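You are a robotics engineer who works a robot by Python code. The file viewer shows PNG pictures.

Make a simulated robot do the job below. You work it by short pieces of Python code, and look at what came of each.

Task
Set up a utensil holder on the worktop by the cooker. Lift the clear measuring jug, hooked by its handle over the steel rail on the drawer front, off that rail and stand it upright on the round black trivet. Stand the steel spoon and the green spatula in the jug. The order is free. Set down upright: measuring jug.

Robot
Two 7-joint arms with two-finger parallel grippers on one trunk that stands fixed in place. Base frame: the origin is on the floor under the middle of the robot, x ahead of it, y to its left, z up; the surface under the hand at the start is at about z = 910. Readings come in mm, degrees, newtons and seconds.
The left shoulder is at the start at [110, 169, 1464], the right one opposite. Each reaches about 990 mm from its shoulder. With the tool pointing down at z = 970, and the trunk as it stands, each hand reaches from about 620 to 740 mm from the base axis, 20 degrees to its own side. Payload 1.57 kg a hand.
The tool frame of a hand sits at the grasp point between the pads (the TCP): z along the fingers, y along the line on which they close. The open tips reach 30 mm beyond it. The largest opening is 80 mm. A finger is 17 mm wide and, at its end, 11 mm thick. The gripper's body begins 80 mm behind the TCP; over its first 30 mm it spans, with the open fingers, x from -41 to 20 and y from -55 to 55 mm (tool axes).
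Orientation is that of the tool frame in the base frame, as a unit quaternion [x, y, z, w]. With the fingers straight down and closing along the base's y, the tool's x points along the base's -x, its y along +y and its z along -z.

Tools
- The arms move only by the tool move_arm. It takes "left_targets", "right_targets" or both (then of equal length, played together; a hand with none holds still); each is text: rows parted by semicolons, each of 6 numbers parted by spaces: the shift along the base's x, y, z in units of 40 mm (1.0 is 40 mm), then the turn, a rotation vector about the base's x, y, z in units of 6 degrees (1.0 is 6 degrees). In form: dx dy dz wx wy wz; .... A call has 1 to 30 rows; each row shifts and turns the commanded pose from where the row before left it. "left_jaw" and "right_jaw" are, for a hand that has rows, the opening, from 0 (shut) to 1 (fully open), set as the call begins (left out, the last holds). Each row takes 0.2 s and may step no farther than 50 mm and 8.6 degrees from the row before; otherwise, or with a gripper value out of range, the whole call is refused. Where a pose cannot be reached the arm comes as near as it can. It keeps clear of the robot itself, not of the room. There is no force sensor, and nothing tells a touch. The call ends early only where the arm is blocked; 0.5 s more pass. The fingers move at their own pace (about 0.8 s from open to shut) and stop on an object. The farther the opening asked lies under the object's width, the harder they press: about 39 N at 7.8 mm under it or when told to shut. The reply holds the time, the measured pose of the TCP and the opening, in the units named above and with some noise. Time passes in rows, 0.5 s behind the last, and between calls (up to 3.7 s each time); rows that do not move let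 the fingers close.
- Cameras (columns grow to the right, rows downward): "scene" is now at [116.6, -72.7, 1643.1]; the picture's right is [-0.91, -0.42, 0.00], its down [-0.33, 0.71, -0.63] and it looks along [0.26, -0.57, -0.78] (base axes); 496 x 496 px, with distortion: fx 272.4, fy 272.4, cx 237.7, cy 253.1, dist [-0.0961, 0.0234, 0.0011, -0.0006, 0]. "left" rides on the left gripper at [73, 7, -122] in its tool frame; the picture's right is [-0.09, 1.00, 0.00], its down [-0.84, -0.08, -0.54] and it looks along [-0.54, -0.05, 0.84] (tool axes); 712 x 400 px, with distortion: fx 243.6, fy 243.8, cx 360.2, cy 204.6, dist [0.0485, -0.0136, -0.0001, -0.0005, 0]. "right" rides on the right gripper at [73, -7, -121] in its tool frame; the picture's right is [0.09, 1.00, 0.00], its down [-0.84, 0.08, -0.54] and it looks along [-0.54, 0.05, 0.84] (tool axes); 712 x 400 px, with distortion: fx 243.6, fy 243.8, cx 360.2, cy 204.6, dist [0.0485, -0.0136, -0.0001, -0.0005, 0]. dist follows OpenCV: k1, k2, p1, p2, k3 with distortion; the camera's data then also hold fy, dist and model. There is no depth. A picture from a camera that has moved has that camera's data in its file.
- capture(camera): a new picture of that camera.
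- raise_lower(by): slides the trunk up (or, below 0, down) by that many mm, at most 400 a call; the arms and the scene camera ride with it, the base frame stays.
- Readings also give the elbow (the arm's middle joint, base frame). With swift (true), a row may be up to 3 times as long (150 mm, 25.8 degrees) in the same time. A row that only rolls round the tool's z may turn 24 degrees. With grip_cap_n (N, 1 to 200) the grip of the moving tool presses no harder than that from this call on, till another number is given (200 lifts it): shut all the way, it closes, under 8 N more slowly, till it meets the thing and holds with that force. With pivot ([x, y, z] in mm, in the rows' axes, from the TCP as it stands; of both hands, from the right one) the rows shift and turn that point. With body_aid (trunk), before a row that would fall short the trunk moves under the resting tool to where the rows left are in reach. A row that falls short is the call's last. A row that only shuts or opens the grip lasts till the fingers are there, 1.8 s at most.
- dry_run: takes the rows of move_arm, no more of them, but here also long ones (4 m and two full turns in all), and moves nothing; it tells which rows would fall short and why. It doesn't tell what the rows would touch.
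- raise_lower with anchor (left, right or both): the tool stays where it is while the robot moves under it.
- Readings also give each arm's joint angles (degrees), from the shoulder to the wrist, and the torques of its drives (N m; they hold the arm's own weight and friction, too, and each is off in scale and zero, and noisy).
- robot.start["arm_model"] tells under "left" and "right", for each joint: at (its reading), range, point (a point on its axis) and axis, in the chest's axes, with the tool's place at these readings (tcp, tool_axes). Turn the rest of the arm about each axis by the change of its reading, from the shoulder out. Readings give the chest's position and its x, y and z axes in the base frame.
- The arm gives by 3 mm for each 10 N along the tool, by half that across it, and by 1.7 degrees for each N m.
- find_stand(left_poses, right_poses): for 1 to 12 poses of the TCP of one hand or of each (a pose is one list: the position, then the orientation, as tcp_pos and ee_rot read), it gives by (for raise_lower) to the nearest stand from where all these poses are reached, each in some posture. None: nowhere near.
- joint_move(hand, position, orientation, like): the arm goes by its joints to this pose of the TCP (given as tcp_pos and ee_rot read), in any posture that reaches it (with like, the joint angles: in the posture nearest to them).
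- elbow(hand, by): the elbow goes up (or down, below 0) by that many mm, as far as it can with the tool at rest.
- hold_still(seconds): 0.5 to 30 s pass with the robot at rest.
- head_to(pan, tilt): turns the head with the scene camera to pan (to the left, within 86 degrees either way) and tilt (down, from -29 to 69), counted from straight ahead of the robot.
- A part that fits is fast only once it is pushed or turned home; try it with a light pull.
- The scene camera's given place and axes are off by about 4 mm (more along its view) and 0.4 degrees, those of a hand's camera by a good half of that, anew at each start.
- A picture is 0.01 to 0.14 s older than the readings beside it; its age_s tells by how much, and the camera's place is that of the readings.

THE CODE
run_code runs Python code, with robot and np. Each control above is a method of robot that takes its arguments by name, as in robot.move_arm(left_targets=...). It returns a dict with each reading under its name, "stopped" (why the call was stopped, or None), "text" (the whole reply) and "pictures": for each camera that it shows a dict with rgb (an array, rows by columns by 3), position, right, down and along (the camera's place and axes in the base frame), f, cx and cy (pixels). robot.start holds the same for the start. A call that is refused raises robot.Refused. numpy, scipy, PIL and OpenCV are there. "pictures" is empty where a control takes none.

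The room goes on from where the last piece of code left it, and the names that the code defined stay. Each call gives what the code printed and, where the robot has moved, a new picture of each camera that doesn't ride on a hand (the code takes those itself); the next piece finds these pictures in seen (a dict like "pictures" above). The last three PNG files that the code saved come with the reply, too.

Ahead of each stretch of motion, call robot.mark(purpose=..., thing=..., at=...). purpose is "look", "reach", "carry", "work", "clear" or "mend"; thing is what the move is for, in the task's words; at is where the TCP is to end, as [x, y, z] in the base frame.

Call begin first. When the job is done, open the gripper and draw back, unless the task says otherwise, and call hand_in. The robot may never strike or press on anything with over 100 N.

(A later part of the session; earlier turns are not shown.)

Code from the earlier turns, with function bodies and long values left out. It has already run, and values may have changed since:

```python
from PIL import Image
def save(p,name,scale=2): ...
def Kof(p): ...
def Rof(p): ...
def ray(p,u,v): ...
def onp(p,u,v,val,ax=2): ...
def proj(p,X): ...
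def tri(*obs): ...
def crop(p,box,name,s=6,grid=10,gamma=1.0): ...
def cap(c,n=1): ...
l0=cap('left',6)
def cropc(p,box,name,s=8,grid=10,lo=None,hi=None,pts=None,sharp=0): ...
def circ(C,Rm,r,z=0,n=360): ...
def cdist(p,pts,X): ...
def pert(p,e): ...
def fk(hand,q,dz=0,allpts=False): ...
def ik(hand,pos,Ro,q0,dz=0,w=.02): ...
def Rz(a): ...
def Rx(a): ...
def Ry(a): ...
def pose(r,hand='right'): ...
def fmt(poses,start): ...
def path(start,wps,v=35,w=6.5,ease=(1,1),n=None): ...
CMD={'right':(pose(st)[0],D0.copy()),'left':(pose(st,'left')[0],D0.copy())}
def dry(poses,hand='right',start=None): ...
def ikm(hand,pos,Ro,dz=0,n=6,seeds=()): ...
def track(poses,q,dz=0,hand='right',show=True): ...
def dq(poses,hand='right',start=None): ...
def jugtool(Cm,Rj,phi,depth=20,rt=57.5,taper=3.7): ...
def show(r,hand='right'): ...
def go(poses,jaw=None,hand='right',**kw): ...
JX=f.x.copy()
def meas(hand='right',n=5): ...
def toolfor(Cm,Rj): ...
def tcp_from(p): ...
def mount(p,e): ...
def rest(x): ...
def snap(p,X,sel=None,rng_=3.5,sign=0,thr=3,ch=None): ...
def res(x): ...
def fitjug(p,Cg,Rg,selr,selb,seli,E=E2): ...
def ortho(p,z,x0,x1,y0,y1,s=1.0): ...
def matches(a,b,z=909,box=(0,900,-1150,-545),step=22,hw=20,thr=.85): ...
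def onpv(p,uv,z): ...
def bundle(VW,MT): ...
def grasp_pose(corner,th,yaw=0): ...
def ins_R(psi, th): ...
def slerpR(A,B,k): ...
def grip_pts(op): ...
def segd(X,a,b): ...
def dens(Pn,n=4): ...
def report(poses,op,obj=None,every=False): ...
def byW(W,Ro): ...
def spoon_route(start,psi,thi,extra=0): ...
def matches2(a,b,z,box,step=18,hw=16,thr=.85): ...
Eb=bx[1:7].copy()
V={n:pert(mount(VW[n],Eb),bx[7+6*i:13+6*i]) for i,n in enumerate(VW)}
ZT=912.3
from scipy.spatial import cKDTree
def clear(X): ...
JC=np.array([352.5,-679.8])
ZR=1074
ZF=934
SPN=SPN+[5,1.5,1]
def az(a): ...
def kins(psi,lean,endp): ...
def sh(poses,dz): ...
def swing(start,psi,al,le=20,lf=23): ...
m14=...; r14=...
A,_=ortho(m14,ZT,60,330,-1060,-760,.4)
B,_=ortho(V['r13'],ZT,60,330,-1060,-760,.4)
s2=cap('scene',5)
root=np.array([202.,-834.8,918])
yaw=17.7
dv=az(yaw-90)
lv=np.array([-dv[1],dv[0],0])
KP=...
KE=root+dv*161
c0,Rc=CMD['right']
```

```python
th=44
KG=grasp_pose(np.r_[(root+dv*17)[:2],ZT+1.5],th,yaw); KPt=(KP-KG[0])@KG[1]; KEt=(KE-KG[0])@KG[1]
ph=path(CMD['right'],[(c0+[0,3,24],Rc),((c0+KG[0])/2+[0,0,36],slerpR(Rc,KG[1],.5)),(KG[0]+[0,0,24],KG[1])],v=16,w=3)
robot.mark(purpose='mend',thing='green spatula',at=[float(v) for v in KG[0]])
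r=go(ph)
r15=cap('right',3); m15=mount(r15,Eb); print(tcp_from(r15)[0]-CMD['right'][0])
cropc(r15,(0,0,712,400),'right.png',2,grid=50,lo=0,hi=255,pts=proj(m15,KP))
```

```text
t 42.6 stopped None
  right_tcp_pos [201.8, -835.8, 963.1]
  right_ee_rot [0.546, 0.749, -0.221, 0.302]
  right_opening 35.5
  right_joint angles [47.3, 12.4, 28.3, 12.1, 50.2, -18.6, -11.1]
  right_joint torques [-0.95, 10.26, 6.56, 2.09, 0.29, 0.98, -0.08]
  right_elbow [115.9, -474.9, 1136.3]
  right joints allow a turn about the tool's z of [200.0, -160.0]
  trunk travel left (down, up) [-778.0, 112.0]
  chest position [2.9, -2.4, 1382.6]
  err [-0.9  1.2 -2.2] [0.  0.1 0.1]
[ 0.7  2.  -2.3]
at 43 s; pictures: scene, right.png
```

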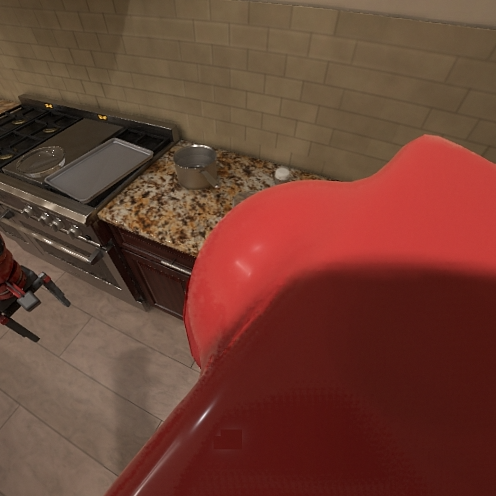

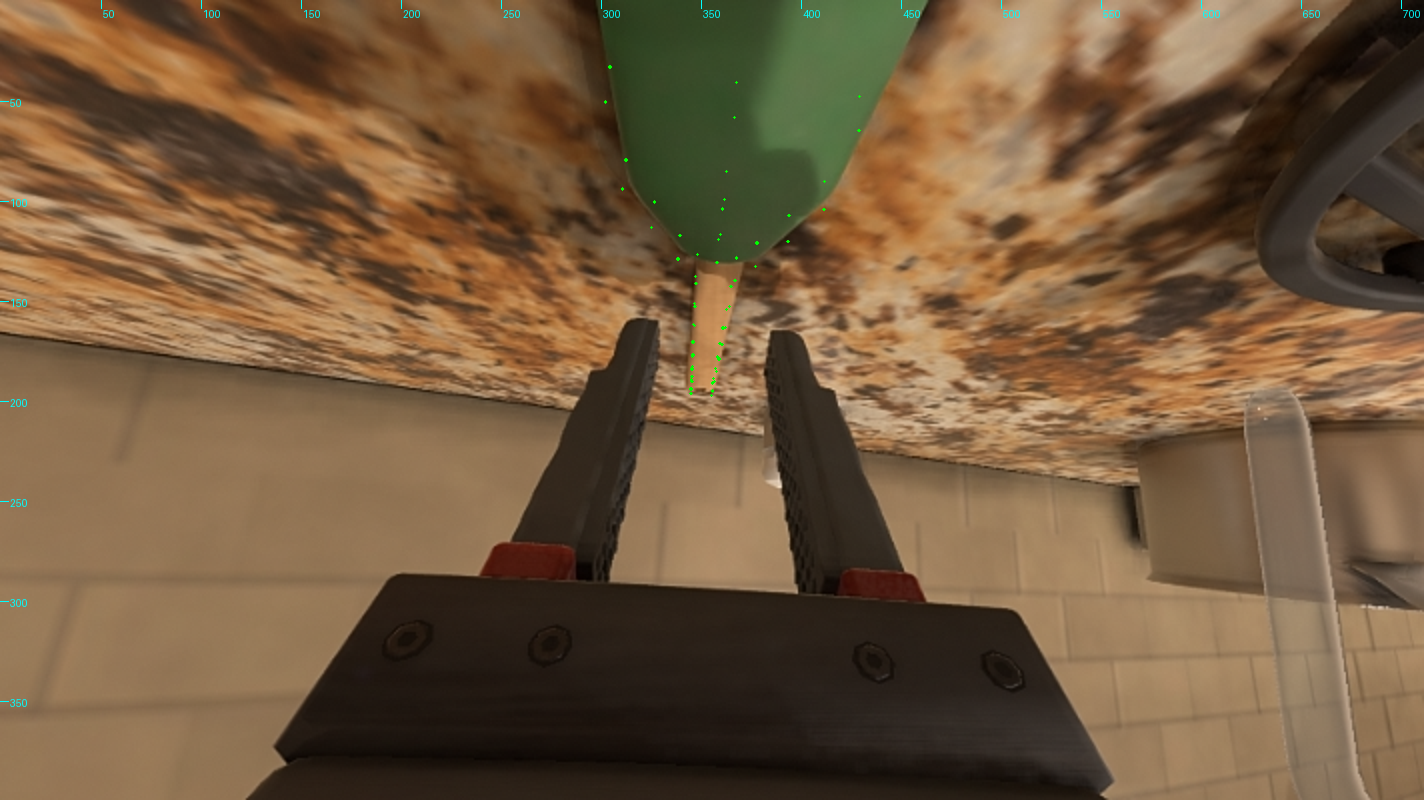

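```python
tg=KG[0]+[0,-1.5,1]
robot.mark(purpose='reach',thing='green spatula',at=[float(v) for v in tg])
r=go([(tg+[0,0,z],KG[1]) for z in (15,7,2,0)])
r16=cap('right',3); m16=mount(r16,Eb); print(tcp_from(r16)[0]-CMD['right'][0])
def wood(p,v):
    a=p['rgb'][v,330:385].astype(int); return a
px=proj(m16,root+dv*40+[0,0,4])[0].round().astype(int); pg=proj(m16,root-dv*15+[0,0,4])[0].round().astype(int)
cw=r16['rgb'][px[1],px[0]].astype(int); cg=r16['rgb'][pg[1],pg[0]].astype(int); print(cw,cg)
cropc(r16,(240,40,480,260),'a.png',4,lo=0,hi=255,pts=proj(m16,KP))
if cg[1]>cg[0]+8 and cw[0]>cw[2]+25:
    r=go([CMD['right']],jaw=0)
    r17=cap('right',3); cropc(r17,(240,40,480,260),'b.png',4,lo=0,hi=255,pts=proj(mount(r17,Eb),KP))
```

```text
t 43.9 stopped None
  right_tcp_pos [202.7, -837.9, 940.6]
  right_ee_rot [0.546, 0.749, -0.221, 0.303]
  right_opening 35.5
  right_joint angles [47.9, 12.9, 26.5, 10.8, 49.2, -17.2, -14.8]
  right_joint torques [-0.71, 9.55, 6.11, 3.08, 0.18, 0.81, -0.15]
  right_elbow [123.6, -479.2, 1129.8]
  right joints allow a turn about the tool's z of [310.0, -160.0]
  trunk travel left (down, up) [-778.0, 112.0]
  chest position [2.9, -2.5, 1382.6]
  err [ 0.   0.6 -1.7] [-0.1 -0.   0.1]
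[ 1.3  2.3 -0.6]
[195 140  89] [57 66 38]
t 44.7 stopped None
  right_tcp_pos [202.4, -837.0, 940.8]
  right_ee_rot [0.545, 0.75, -0.22, 0.303]
  right_opening 15.0
  right_joint angles [47.8, 12.9, 26.5, 10.7, 49.0, -17.3, -14.8]
  right_joint torques [-0.4, 10.23, 6.18, 2.98, 0.32, 0.89, -0.13]
  right_elbow [121.9, -478.0, 1126.6]
  right joints allow a turn about the tool's z of [310.0, -160.0]
  trunk travel left (down, up) [-778.0, 112.0]
  chest position [2.8, -2.5, 1382.6]
  err [-0.3  1.5 -1.5] [ 0.  -0.   0.3]
at 45 s; pictures: scene, a.png, b.png
```

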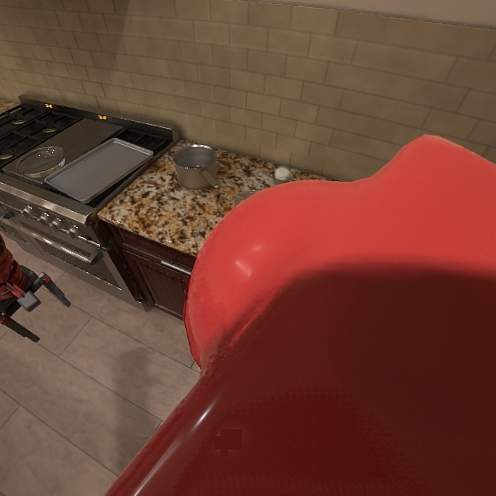

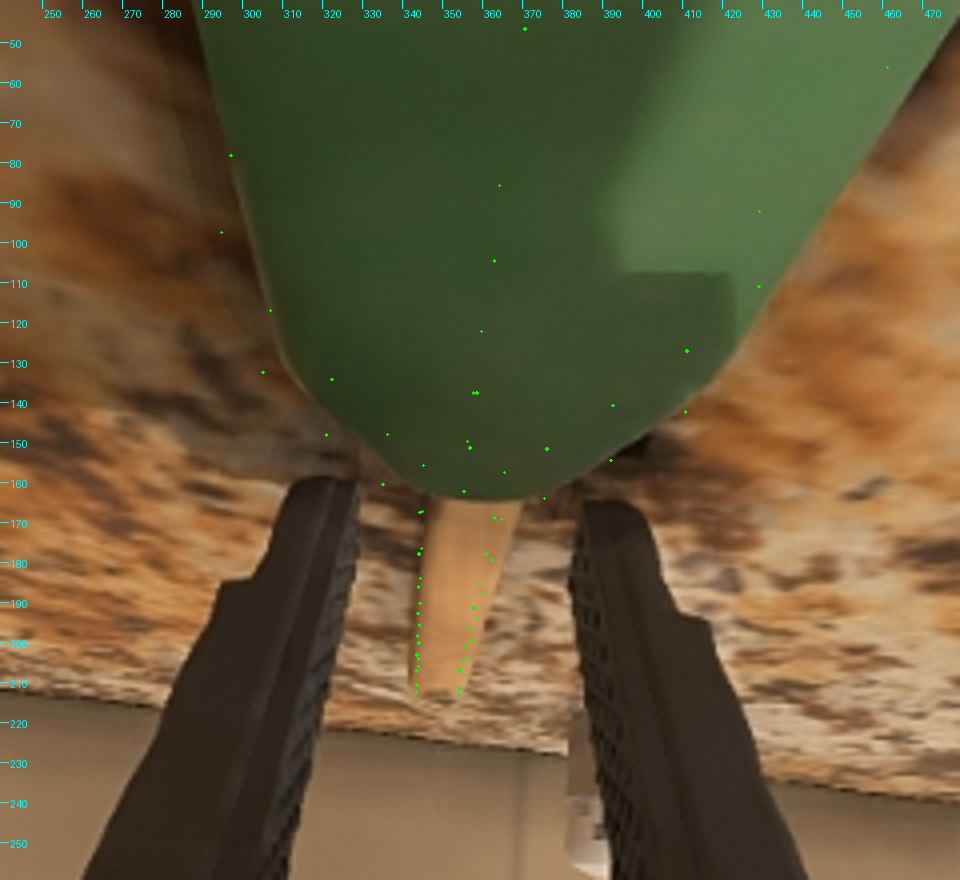

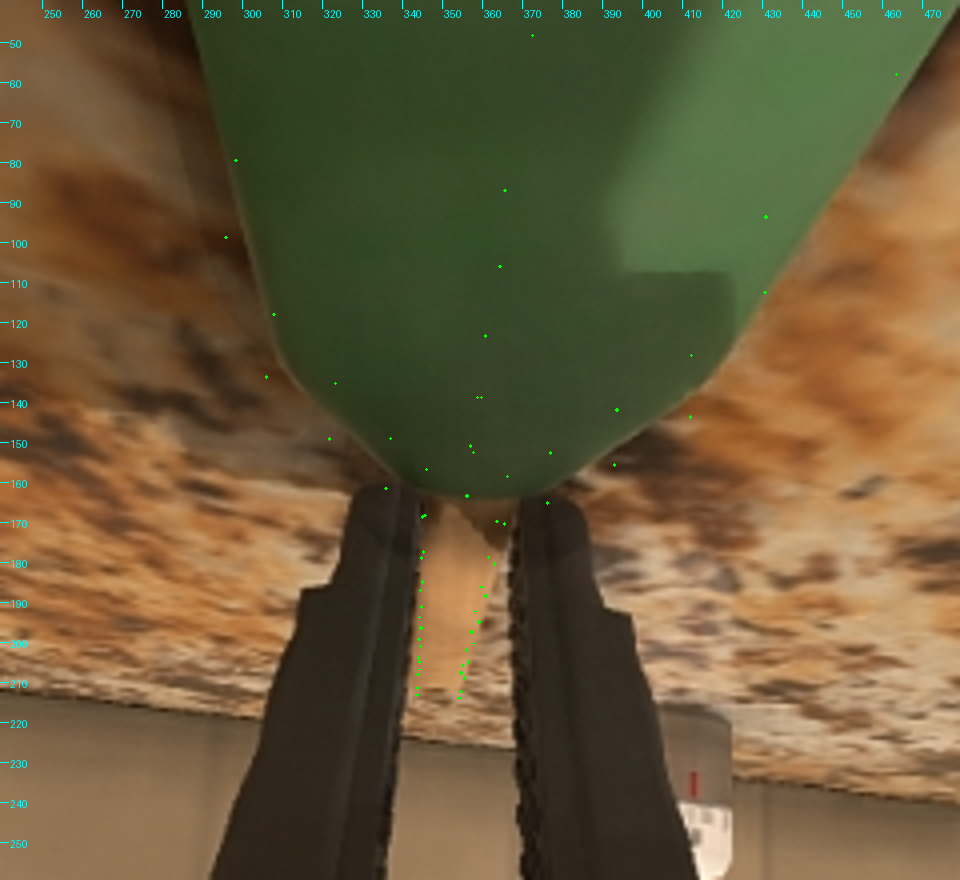

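```python
T17=tcp_from(r17); KPt=(KP-T17[0])@T17[1]; KEt=(KE-T17[0])@T17[1]; KPt[:,1]-=KEt[1]*.5; KEt[1]*=.5; print(KEt)
F_=kins(250,24,np.r_[JC,ZF+2.5]+az(60)*39)
robot.mark(purpose='carry',thing='green spatula',at=[float(v) for v in F_[0]])
r=robot.raise_lower(by=110); show(r); print(r['text'][:200])
r18=cap('right',4); T18=tcp_from(r18); m18=mount(r18,Eb); print(T18[0]-CMD['right'][0])
cropc(r18,(0,0,712,400),'right.png',2,grid=50,lo=0,hi=255,pts=proj(m18,np.r_[KPt@T18[1].T+T18[0]]))
```

```text
[-98.5  -0.8 126.8]
t 46.6 stopped None
  right_tcp_pos [201.9, -838.7, 1051.3]
  right_ee_rot [0.545, 0.75, -0.22, 0.303]
  right_opening 15.0
  right_joint angles [47.0, 12.9, 27.1, 10.6, 49.9, -17.3, -15.1]
  right_joint torques [-1.0, 10.49, 6.81, 3.43, 0.26, 1.39, -0.06]
  right_elbow [120.1, -476.5, 1235.7]
  trunk travel left (down, up) [-888.0, 2.0]
  chest position [2.7, -2.8, 1490.5]
time_s: 46.6
left_tcp_pos: [582.4, -116.2, 1236.8]
left_ee_rot: [0.001, 1.0, 0.002, -0.002]
left_opening: 80.2
left_joint angles: [18.4, 37.4, -32.5, 0.1, -159.8, 33.2, -131.7]
left_joint torques: [0.
[  1.    1.5 108.2]
at 47 s; pictures: scene, right.png
```

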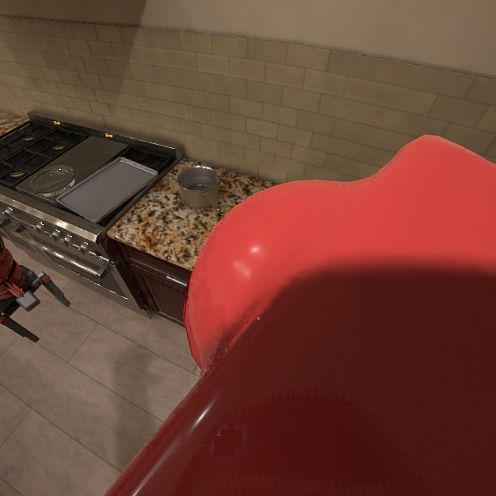

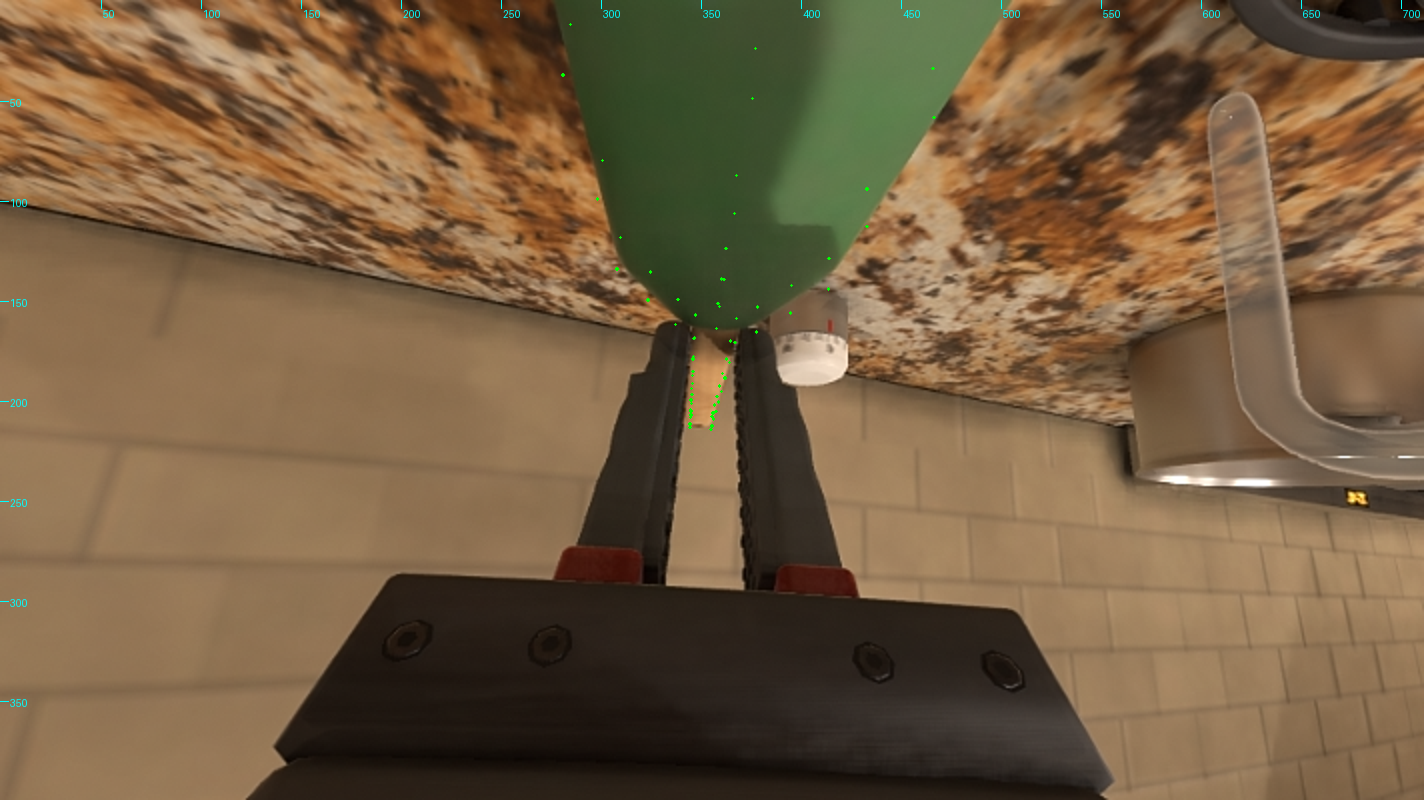

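```python
print('hook end now',tri((m15,636,195),(m18,618,47)),'with earlier view',tri((m15,636,195),(m18,618,47),(V['r13'],294,176)))
CMD['right']=(CMD['right'][0]+[0,0,110],CMD['right'][1])
def swing(start,psi,al,le=20,lf=23,zz=1450,zA=28):
    A_=kins(psi,le,np.r_[JC,ZR+zA]+az(al)*28); F_=kins(psi,lf,np.r_[JC,ZF+2.5]+az(al)*39)
    WA=A_[0]-215*A_[1][:,2]
    w2=[byW([200,-705,1350],slerpR(start[1],A_[1],.42)),byW([(200+WA[0])/2,(-705+WA[1])/2-12,zz],slerpR(start[1],A_[1],.8)),A_]
    return path(start,w2,v=35,w=7.2),A_,F_
def desc(A_,F_): return path(A_,[(F_[0]+[0,0,25],F_[1])],v=25,w=4,ease=(1,0))+[(F_[0]+[0,0,z],F_[1]) for z in (11,4,0)]
for psi,al,le in ((250,60,24),(255,65,25),(255,65,27)):
    ps,A_,F_=swing(CMD['right'],psi,al,le,25); print(psi,le,len(ps),end=' '); report(ps,15,KPt); report(desc(A_,F_),15,KPt); report([F_],25,KPt)
    out=[(F_[0]+az(psi)*-30+[0,0,25],F_[1]),(F_[0]+az(psi)*-45+[80,0,90],F_[1])]
    print('   ',dq(ps+[((A_[0]+F_[0])/2,F_[1]),F_]+out))
```

```text
hook end now (array([ 332. , -769.1,  957.4]), [0.8, 0.8]) with earlier view (array([ 337. , -771.8,  955.5]), [0.6, 2.4, 2.1])
250 24 23 jug,jughandle,panhandle,trivet,top,timer,wall: hand [ 84.  71. 219. 154. 116. 159. 291.] obj [ 27.  43. 134. 127. 116.  73. 171.]
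jug,jughandle,panhandle,trivet,top,timer,wall: hand [ 20.  15. 128. 132. 147. 287. 414.] obj [  4.  10. 139.   8.  22. 285. 392.]
jug,jughandle,panhandle,trivet,top,timer,wall: hand [ 17.  13. 123. 132. 147. 286. 418.] obj [  4.  10. 139.   8.  22. 285. 397.]
    every row is in reach
255 25 23 jug,jughandle,panhandle,trivet,top,timer,wall: hand [ 84.  71. 218. 154. 117. 159. 291.] obj [ 28.  48. 128. 127. 117.  72. 171.]
jug,jughandle,panhandle,trivet,top,timer,wall: hand [ 20.  15. 127. 132. 147. 288. 410.] obj [  4.   9. 136.   8.  22. 286. 388.]
jug,jughandle,panhandle,trivet,top,timer,wall: hand [ 17.  13. 122. 132. 147. 288. 420.] obj [  4.   9. 136.   8.  22. 286. 398.]
    every row is in reach
255 27 23 jug,jughandle,panhandle,trivet,top,timer,wall: hand [ 83.  69. 216. 154. 117. 159. 291.] obj [ 28.  50. 123. 127. 117.  72. 171.]
jug,jughandle,panhandle,trivet,top,timer,wall: hand [ 20.  15. 127. 132. 147. 288. 401.] obj [  4.   9. 136.   8.  22. 286. 381.]
jug,jughandle,panhandle,trivet,top,timer,wall: hand [ 17.  13. 122. 132. 147. 288. 420.] obj [  4.   9. 136.   8.  22. 286. 398.]
    every row is in reach
at 47 s; pictures: scene
```

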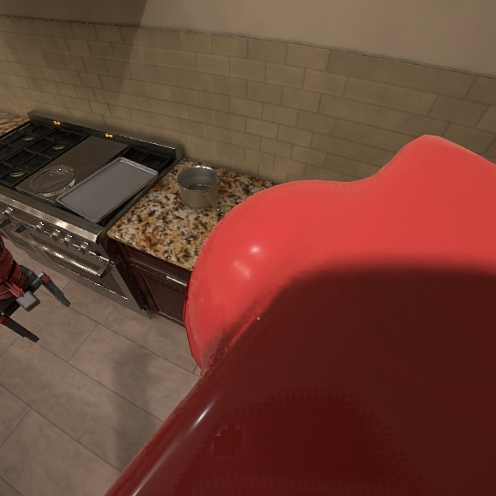

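```python
psi,al=255,65
ps,A_,F_=swing(CMD['right'],psi,al,25,25)
robot.mark(purpose='carry',thing='green spatula',at=[float(v) for v in F_[0]])
r=go(ps)
r19=cap('right',4); T19=tcp_from(r19); m19=mount(r19,Eb); print(T19[0]-CMD['right'][0])
cropc(r19,(0,0,712,400),'right.png',2,grid=50,lo=0,hi=255)
cropc(r19,(260,120,460,300),'a.png',5,lo=0,hi=230,pts=proj(m19,np.r_[circ(np.r_[JC,ZR],np.eye(3),59.4,0,60),circ(np.r_[JC,ZF],np.eye(3),47.8,0,40),SPN[::4],[KEt@T19[1].T+T19[0]]]))
```

```text
t 51.6 stopped None
  right_tcp_pos [350.8, -698.5, 1253.6]
  right_ee_rot [-0.599, 0.78, -0.107, -0.148]
  right_opening 15.0
  right_joint angles [14.8, 22.2, 34.9, 14.6, 14.3, -39.8, -144.9]
  right_joint torques [-0.77, 9.04, 4.36, 3.37, -0.57, 0.85, -0.04]
  right_elbow [300.1, -452.9, 1403.0]
  right joints allow a turn about the tool's z of [320.0, -20.0]
  trunk travel left (down, up) [-888.0, 2.0]
  chest position [4.6, -2.5, 1486.5]
  err [-0.7  0.6 -2.1] [ 0.1  0.6 -0.1]
[-0.7  2.3 -3. ]
at 52 s; pictures: scene, right.png, a.png
```

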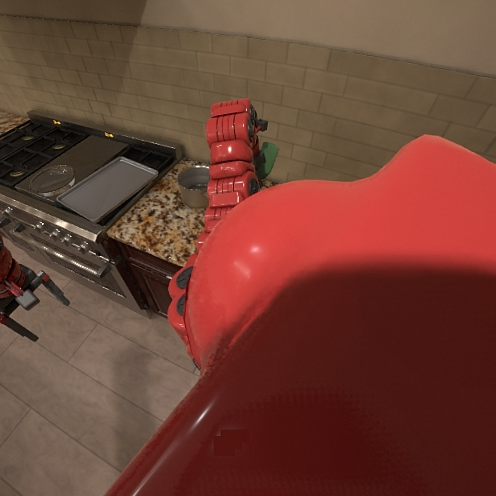

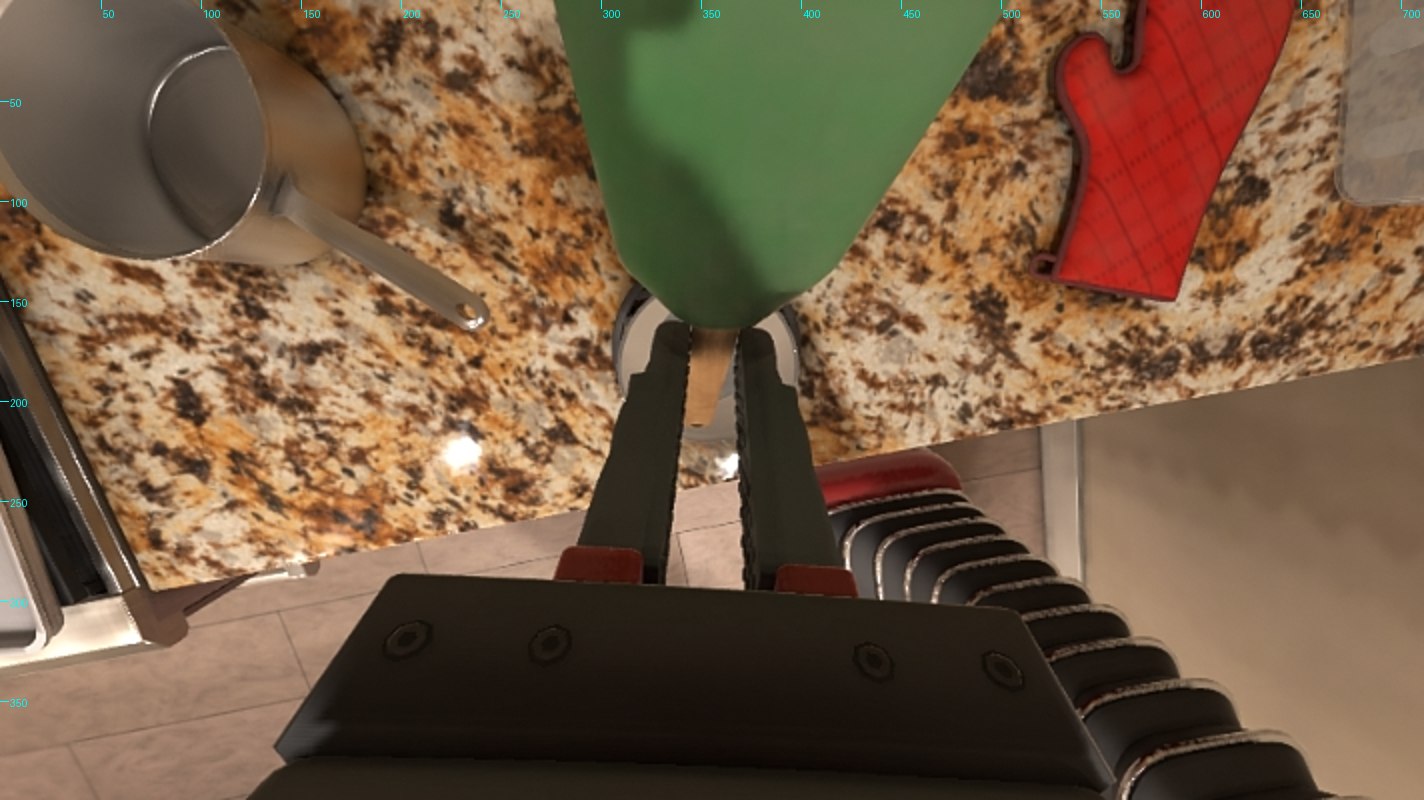

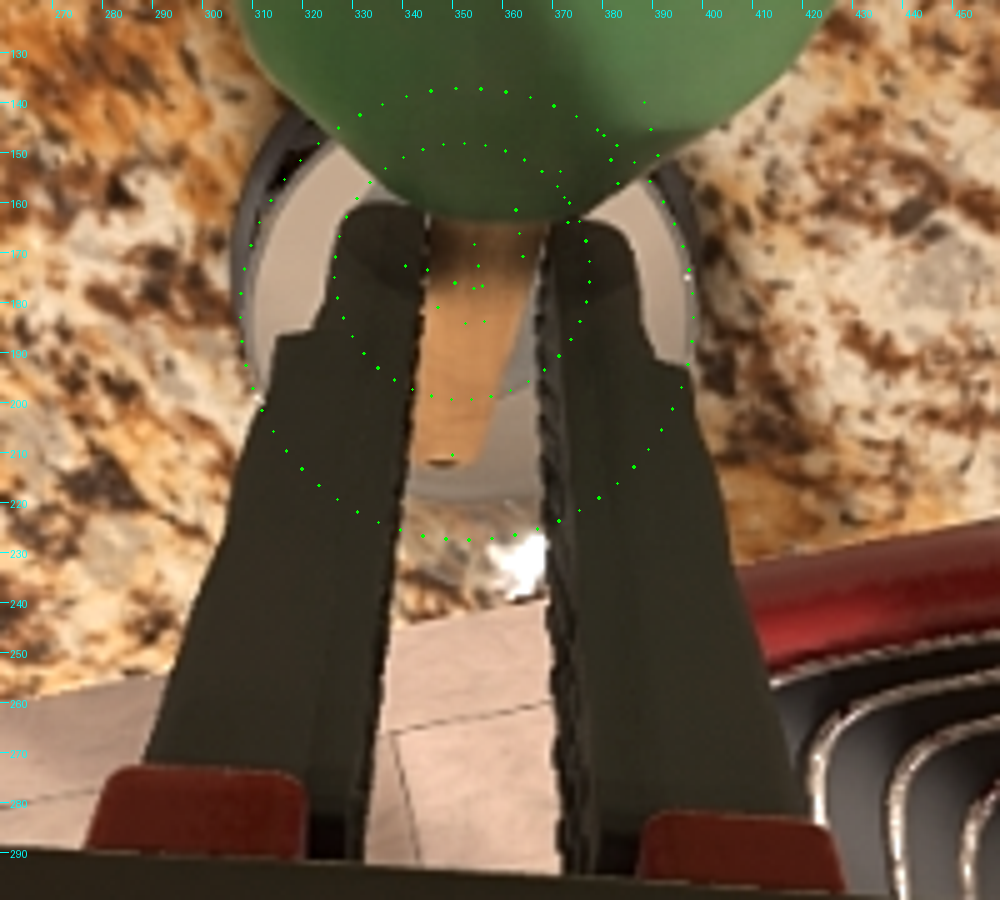

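```python
F_=kins(psi,25,np.r_[JC,ZF+4.5]+az(al)*36.5)
pd_=desc(CMD['right'],F_); report(pd_,15,KPt); t=dq(pd_); print(t)
if t.startswith('every'):
    r=go(pd_)
    r20=cap('right',4); T20=tcp_from(r20); m20=mount(r20,Eb); print(T20[0]-CMD['right'][0],'end',KEt@T20[1].T+T20[0])
    cropc(r20,(200,20,520,300),'a.png',4,lo=0,hi=230,pts=proj(m20,np.r_[circ(np.r_[JC,ZR],np.eye(3),59.4,0,60),circ(np.r_[JC,ZF],np.eye(3),47.8,0,40),[KEt@T20[1].T+T20[0]]]))
```

```text
jug,jughandle,panhandle,trivet,top,timer,wall: hand [ 19.  15. 128. 134. 149. 287. 410.] obj [  7.   8. 138.  10.  24. 285. 388.]
every row is in reach
t 54.0 stopped None
  right_tcp_pos [354.3, -692.2, 1089.9]
  right_ee_rot [-0.598, 0.78, -0.107, -0.148]
  right_opening 15.0
  right_joint angles [22.5, 14.0, 30.0, 16.0, 27.2, -34.6, -128.9]
  right_joint torques [-0.38, 9.98, 6.11, 2.65, -0.6, 0.68, -0.05]
  right_elbow [259.3, -451.0, 1288.9]
  right joints allow a turn about the tool's z of [300.0, -40.0]
  trunk travel left (down, up) [-888.0, 2.0]
  chest position [5.4, -3.1, 1491.2]
  err [-0.8 -0.8 -2.3] [ 0.1  0.6 -0.2]
[-0.2  0.5 -0.8] end [ 366.3 -645.9  937.7]
at 54 s; pictures: scene, a.png
```

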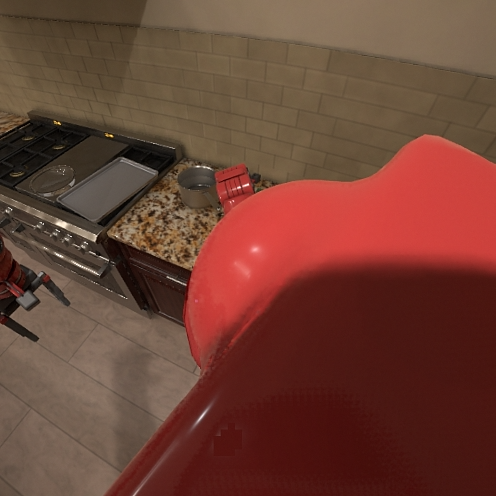

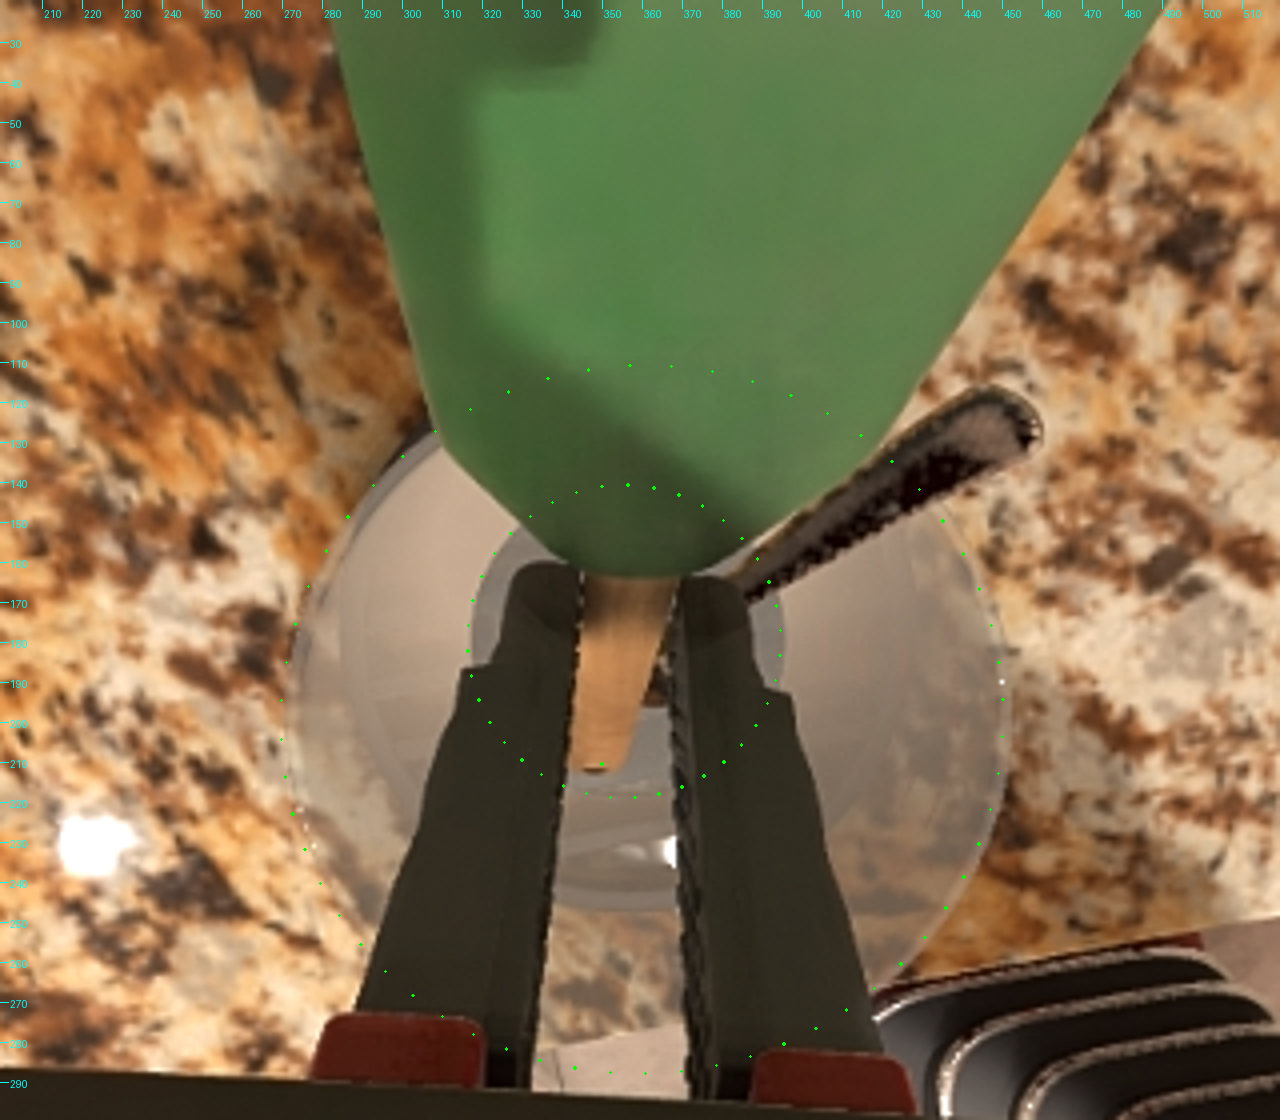

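```python
c0,Rc=CMD['right']
END=c0+az(psi)*-45+[85,0,110]
robot.mark(purpose='clear',thing='green spatula',at=[float(v) for v in END])
r=go([CMD['right']],jaw=.34)
r21=cap('right',4); m21=mount(r21,Eb)
cropc(r21,(200,0,520,300),'a.png',4,lo=0,hi=230,pts=proj(m21,np.r_[circ(np.r_[JC,ZR],np.eye(3),59.4,0,60),circ(np.r_[JC,ZF],np.eye(3),47.8,0,40)]))
```

```text
t 55.0 stopped None
  right_tcp_pos [354.7, -692.4, 1089.7]
  right_ee_rot [-0.599, 0.78, -0.107, -0.148]
  right_opening 26.8
  right_joint angles [22.4, 14.1, 29.9, 15.9, 26.9, -34.6, -129.1]
  right_joint torques [-0.47, 9.03, 5.89, 2.1, -0.66, 0.32, -0.11]
  right_elbow [261.9, -449.7, 1289.1]
  right joints allow a turn about the tool's z of [300.0, -40.0]
  trunk travel left (down, up) [-888.0, 2.0]
  chest position [5.3, -3.0, 1491.2]
  err [-0.4 -1.  -2.5] [ 0.1  0.6 -0.1]
at 55 s; pictures: scene, a.png
```

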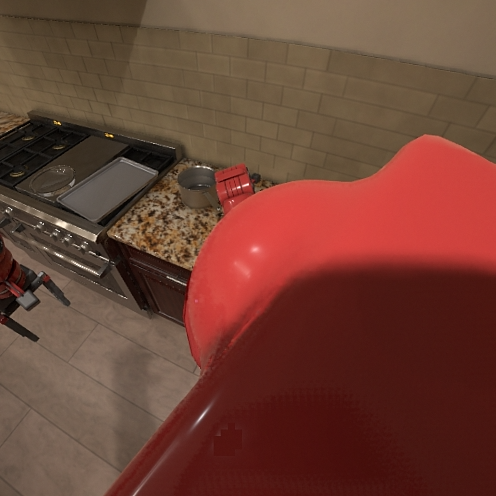

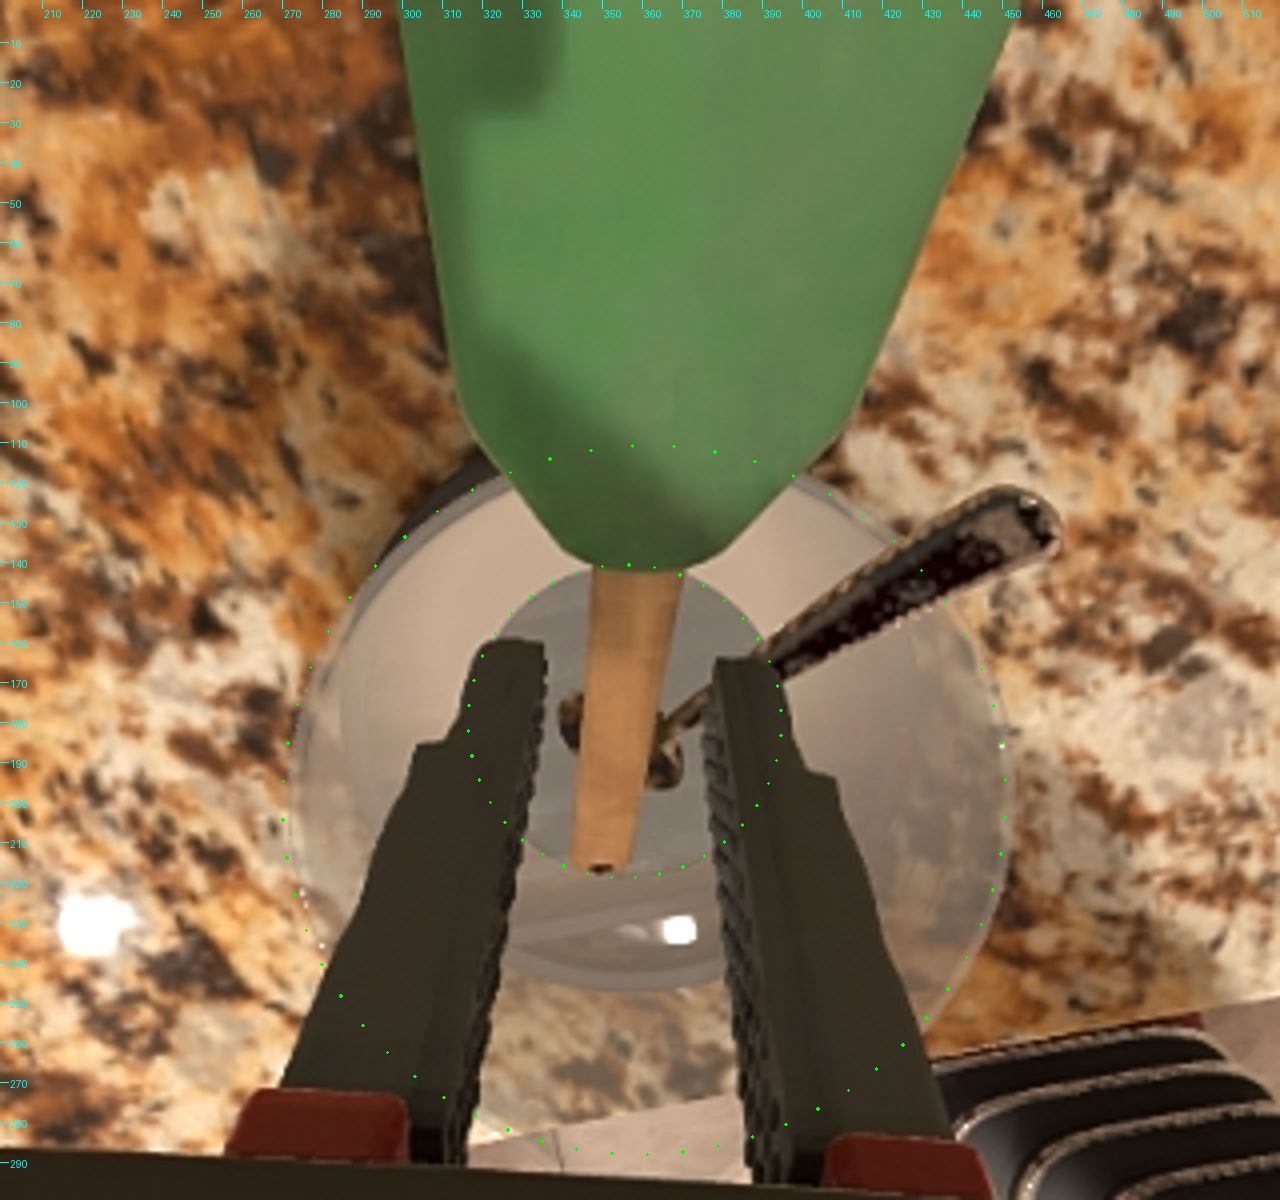

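```python
c0,Rc=CMD['right']
Fk=kins(psi,33,np.r_[JC,ZF+3]+az(68)*43); KN=KPt@Fk[1].T+Fk[0]; tK=cKDTree(KN)
pa=path(CMD['right'],[(c0-Rc[:,2]*65+[4,0,0],Rc)],v=26,w=4,ease=(1,0),n=4)
RE,_=ins_R(228,30)
pb=path(pa[-1],[(np.array([470,-605,1215.]),RE)],v=30,w=5)
report(pa,27); report(pb,80); print([round(tK.query(grip_pts(o)@Ro.T+p)[0].min()) for o,ps_ in((27,pa),(80,pb)) for p,Ro in ps_])
t=dq(pa+pb); print(t)
if t.startswith('every'):
    robot.mark(purpose='clear',thing='green spatula',at=[470.,-605.,1215.])
    r=go(pa); r=go(pb,jaw=1)
    r22=cap('right',4); m22=mount(r22,Eb); save(r22,'right.png')
```

```text
jug,jughandle,panhandle,trivet,top,timer,wall: hand [ 16.  17. 123. 141. 156. 291. 420.] obj [0. 0. 0. 0. 0. 0. 0.]
jug,jughandle,panhandle,trivet,top,timer,wall: hand [ 50.  59. 121. 198. 213. 333. 444.] obj [0. 0. 0. 0. 0. 0. 0.]
[14, 25, 42, 61, 67, 81, 101, 120, 140, 159, 172, 179]
every row is in reach
t 56.4 stopped None
  right_tcp_pos [364.9, -667.7, 1153.3]
  right_ee_rot [-0.599, 0.78, -0.107, -0.148]
  right_opening 26.8
  right_joint angles [24.8, 14.6, 31.4, 19.8, 32.1, -39.5, -124.6]
  right_joint torques [-0.76, 9.34, 5.25, 2.17, -0.75, 0.47, -0.13]
  right_elbow [255.9, -451.9, 1320.4]
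  right joints allow a turn about the tool's z of [290.0, -40.0]
  trunk travel left (down, up) [-888.0, 2.0]
  chest position [5.4, -3.0, 1491.1]
  err [-0.2  1.2  0.4] [ 0.1  0.6 -0.1]
t 58.7 stopped None
  right_tcp_pos [469.4, -603.9, 1212.8]
  right_ee_rot [-0.394, 0.882, -0.105, -0.238]
  right_opening 79.9
  right_joint angles [-3.1, 25.4, 26.7, 8.5, -20.1, -36.9, -105.2]
  right_joint torques [-0.34, 9.58, 2.43, 2.5, -0.99, 0.21, -0.08]
  right_elbow [434.9, -355.3, 1394.7]
  right joints allow a turn about the tool's z of [270.0, -80.0]
  trunk travel left (down, up) [-888.0, 2.0]
  chest position [4.9, -1.3, 1492.4]
  err [-0.6  1.1 -2.2] [-0.   0.2  0.1]
at 59 s; pictures: scene, right.png
```

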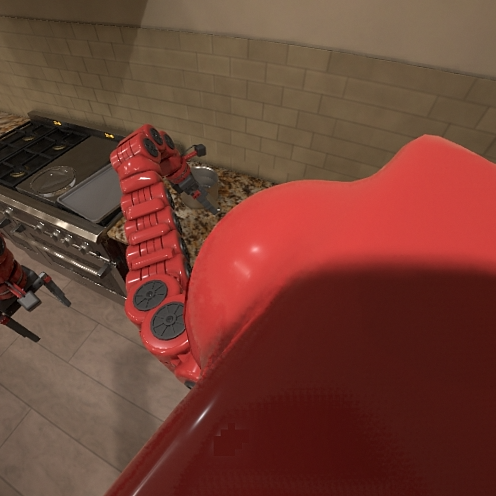

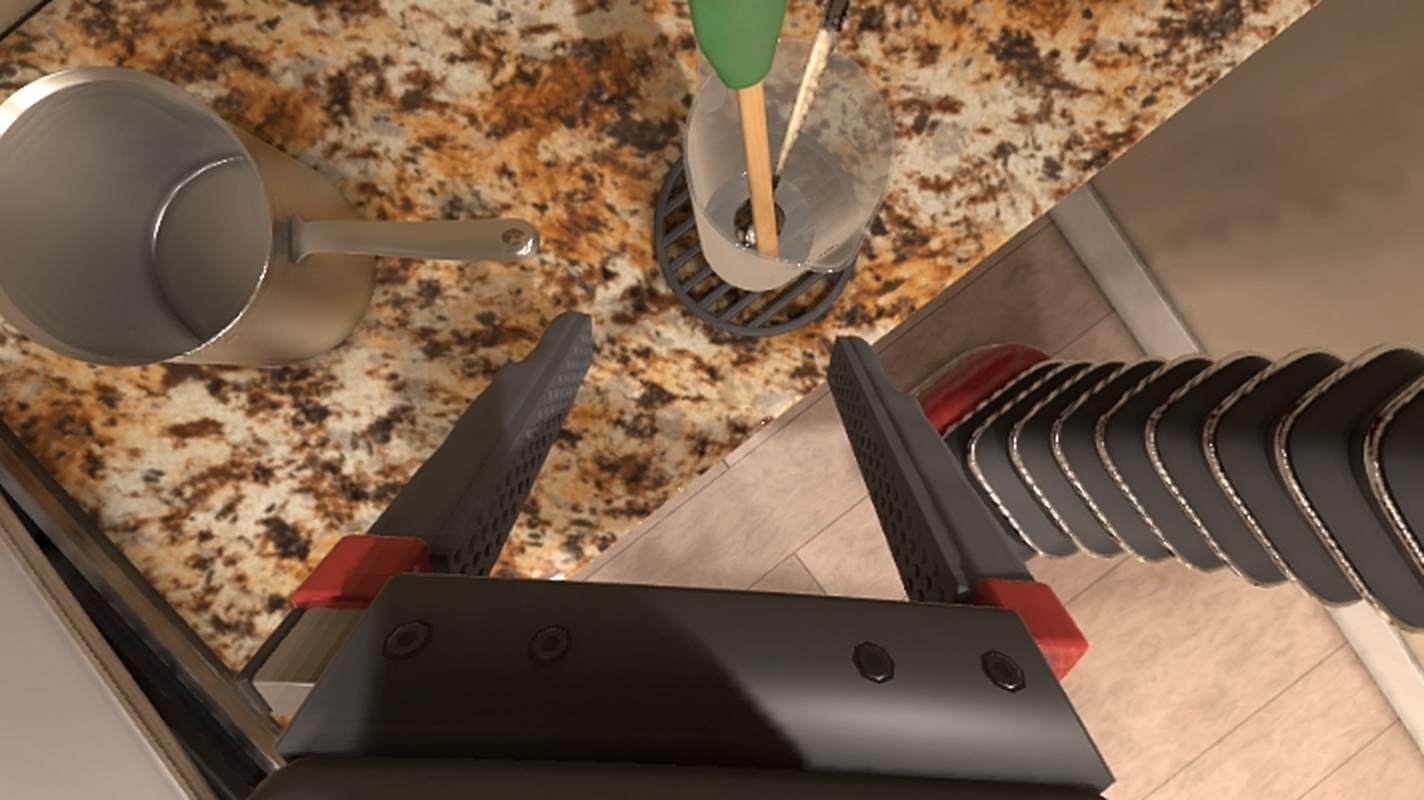

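```python
cropc(r22,(315,0,460,175),'a.png',6,lo=0,hi=230,sharp=.4,pts=proj(m22,np.r_[circ(np.r_[JC,ZR],np.eye(3),59.4,0,60),circ(np.r_[JC,930],np.eye(3),50,0,40),circ(np.r_[350,-679,930],np.eye(3),89,0,60)]))
a=tri((m22,371,44.5),(m21,358.5,142)); print('spatula root',a)
print('spatula end ray at floor',onp(m21,349.5,216.5,938),proj(m22,onp(m21,349.5,216.5,938)))
e=onp(m21,349.5,216.5,938); d=a[0]-e; print('len',np.linalg.norm(d),'lean',np.degrees(np.arccos(d[2]/np.linalg.norm(d))))
print('pan tip',onp(m22,268,120,1042))
l3=cap('left',3); save(l3,'left.png',1)
```

```text
spatula root (array([ 347.9, -722.2, 1062.7]), [1.5, 1.5])
spatula end ray at floor [ 368.6 -638.7  938. ] [[384.9 138.8]]
len 151.48400336515977 lean 34.61766229612172
pan tip [ 497.1 -735.4 1042. ]
at 59 s; pictures: a.png, left.png
```

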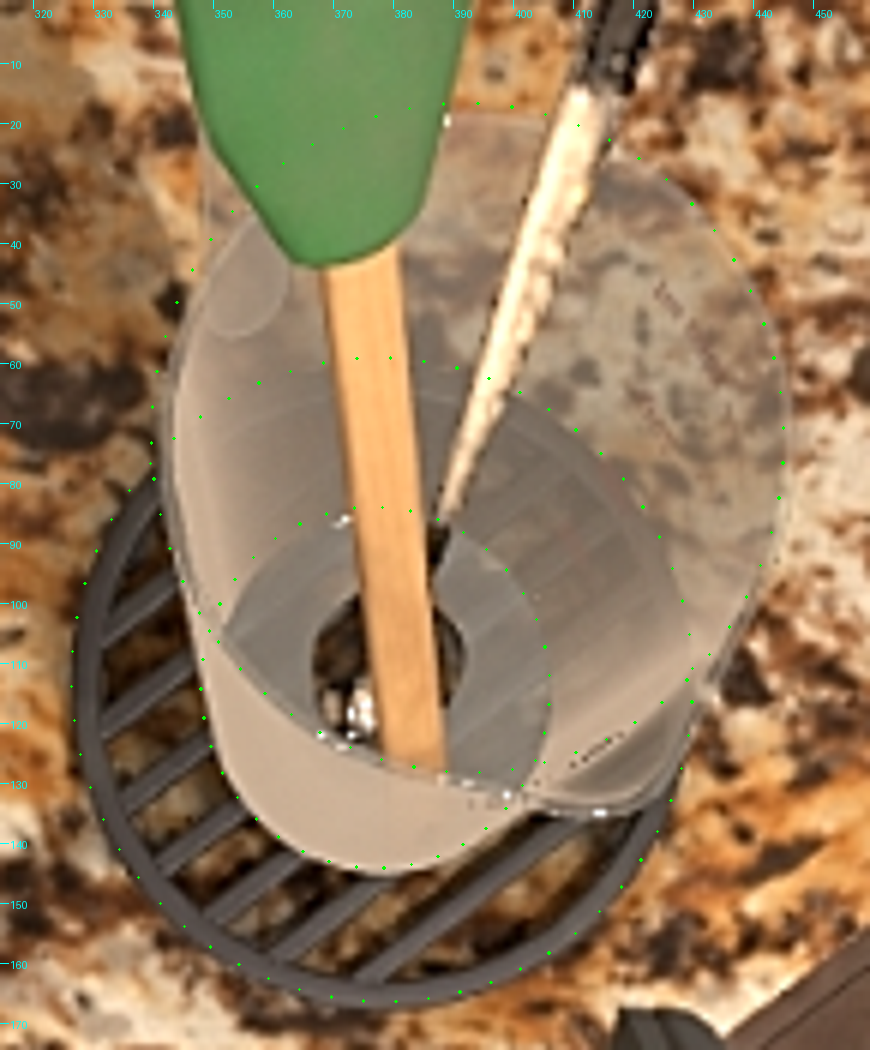

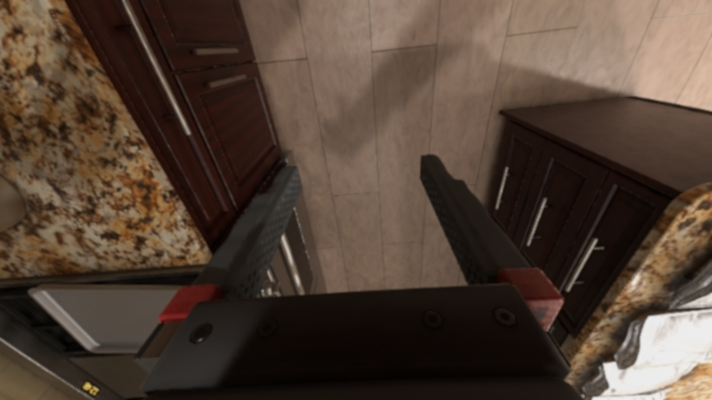

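```python
R0=onp(l0,155,150.5,781); R1_=onp(l0,68,0,781)
cropc(l3,(100,0,300,170),'a.png',5,pts=proj(l3,np.array([R0+(R1_-R0)*k for k in np.linspace(0,1,12)])))
```

```text
at 59 s; pictures: a.png
```

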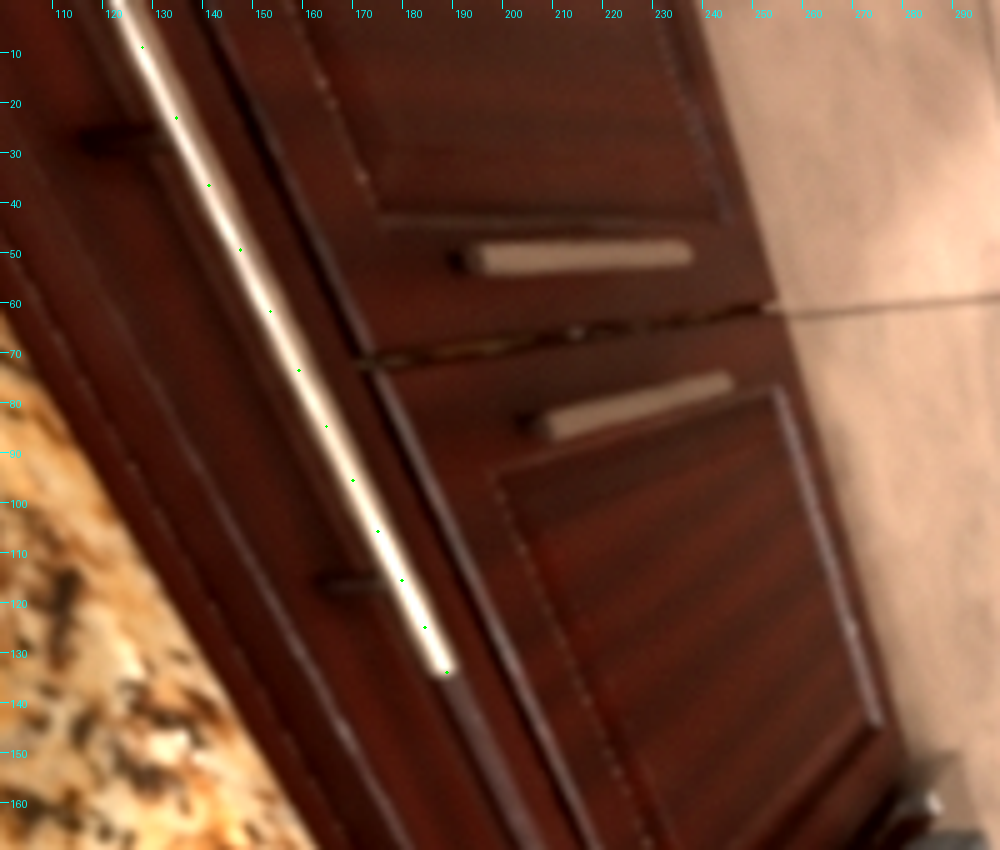

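Request:
hand_in()

```text
Handed in.
```

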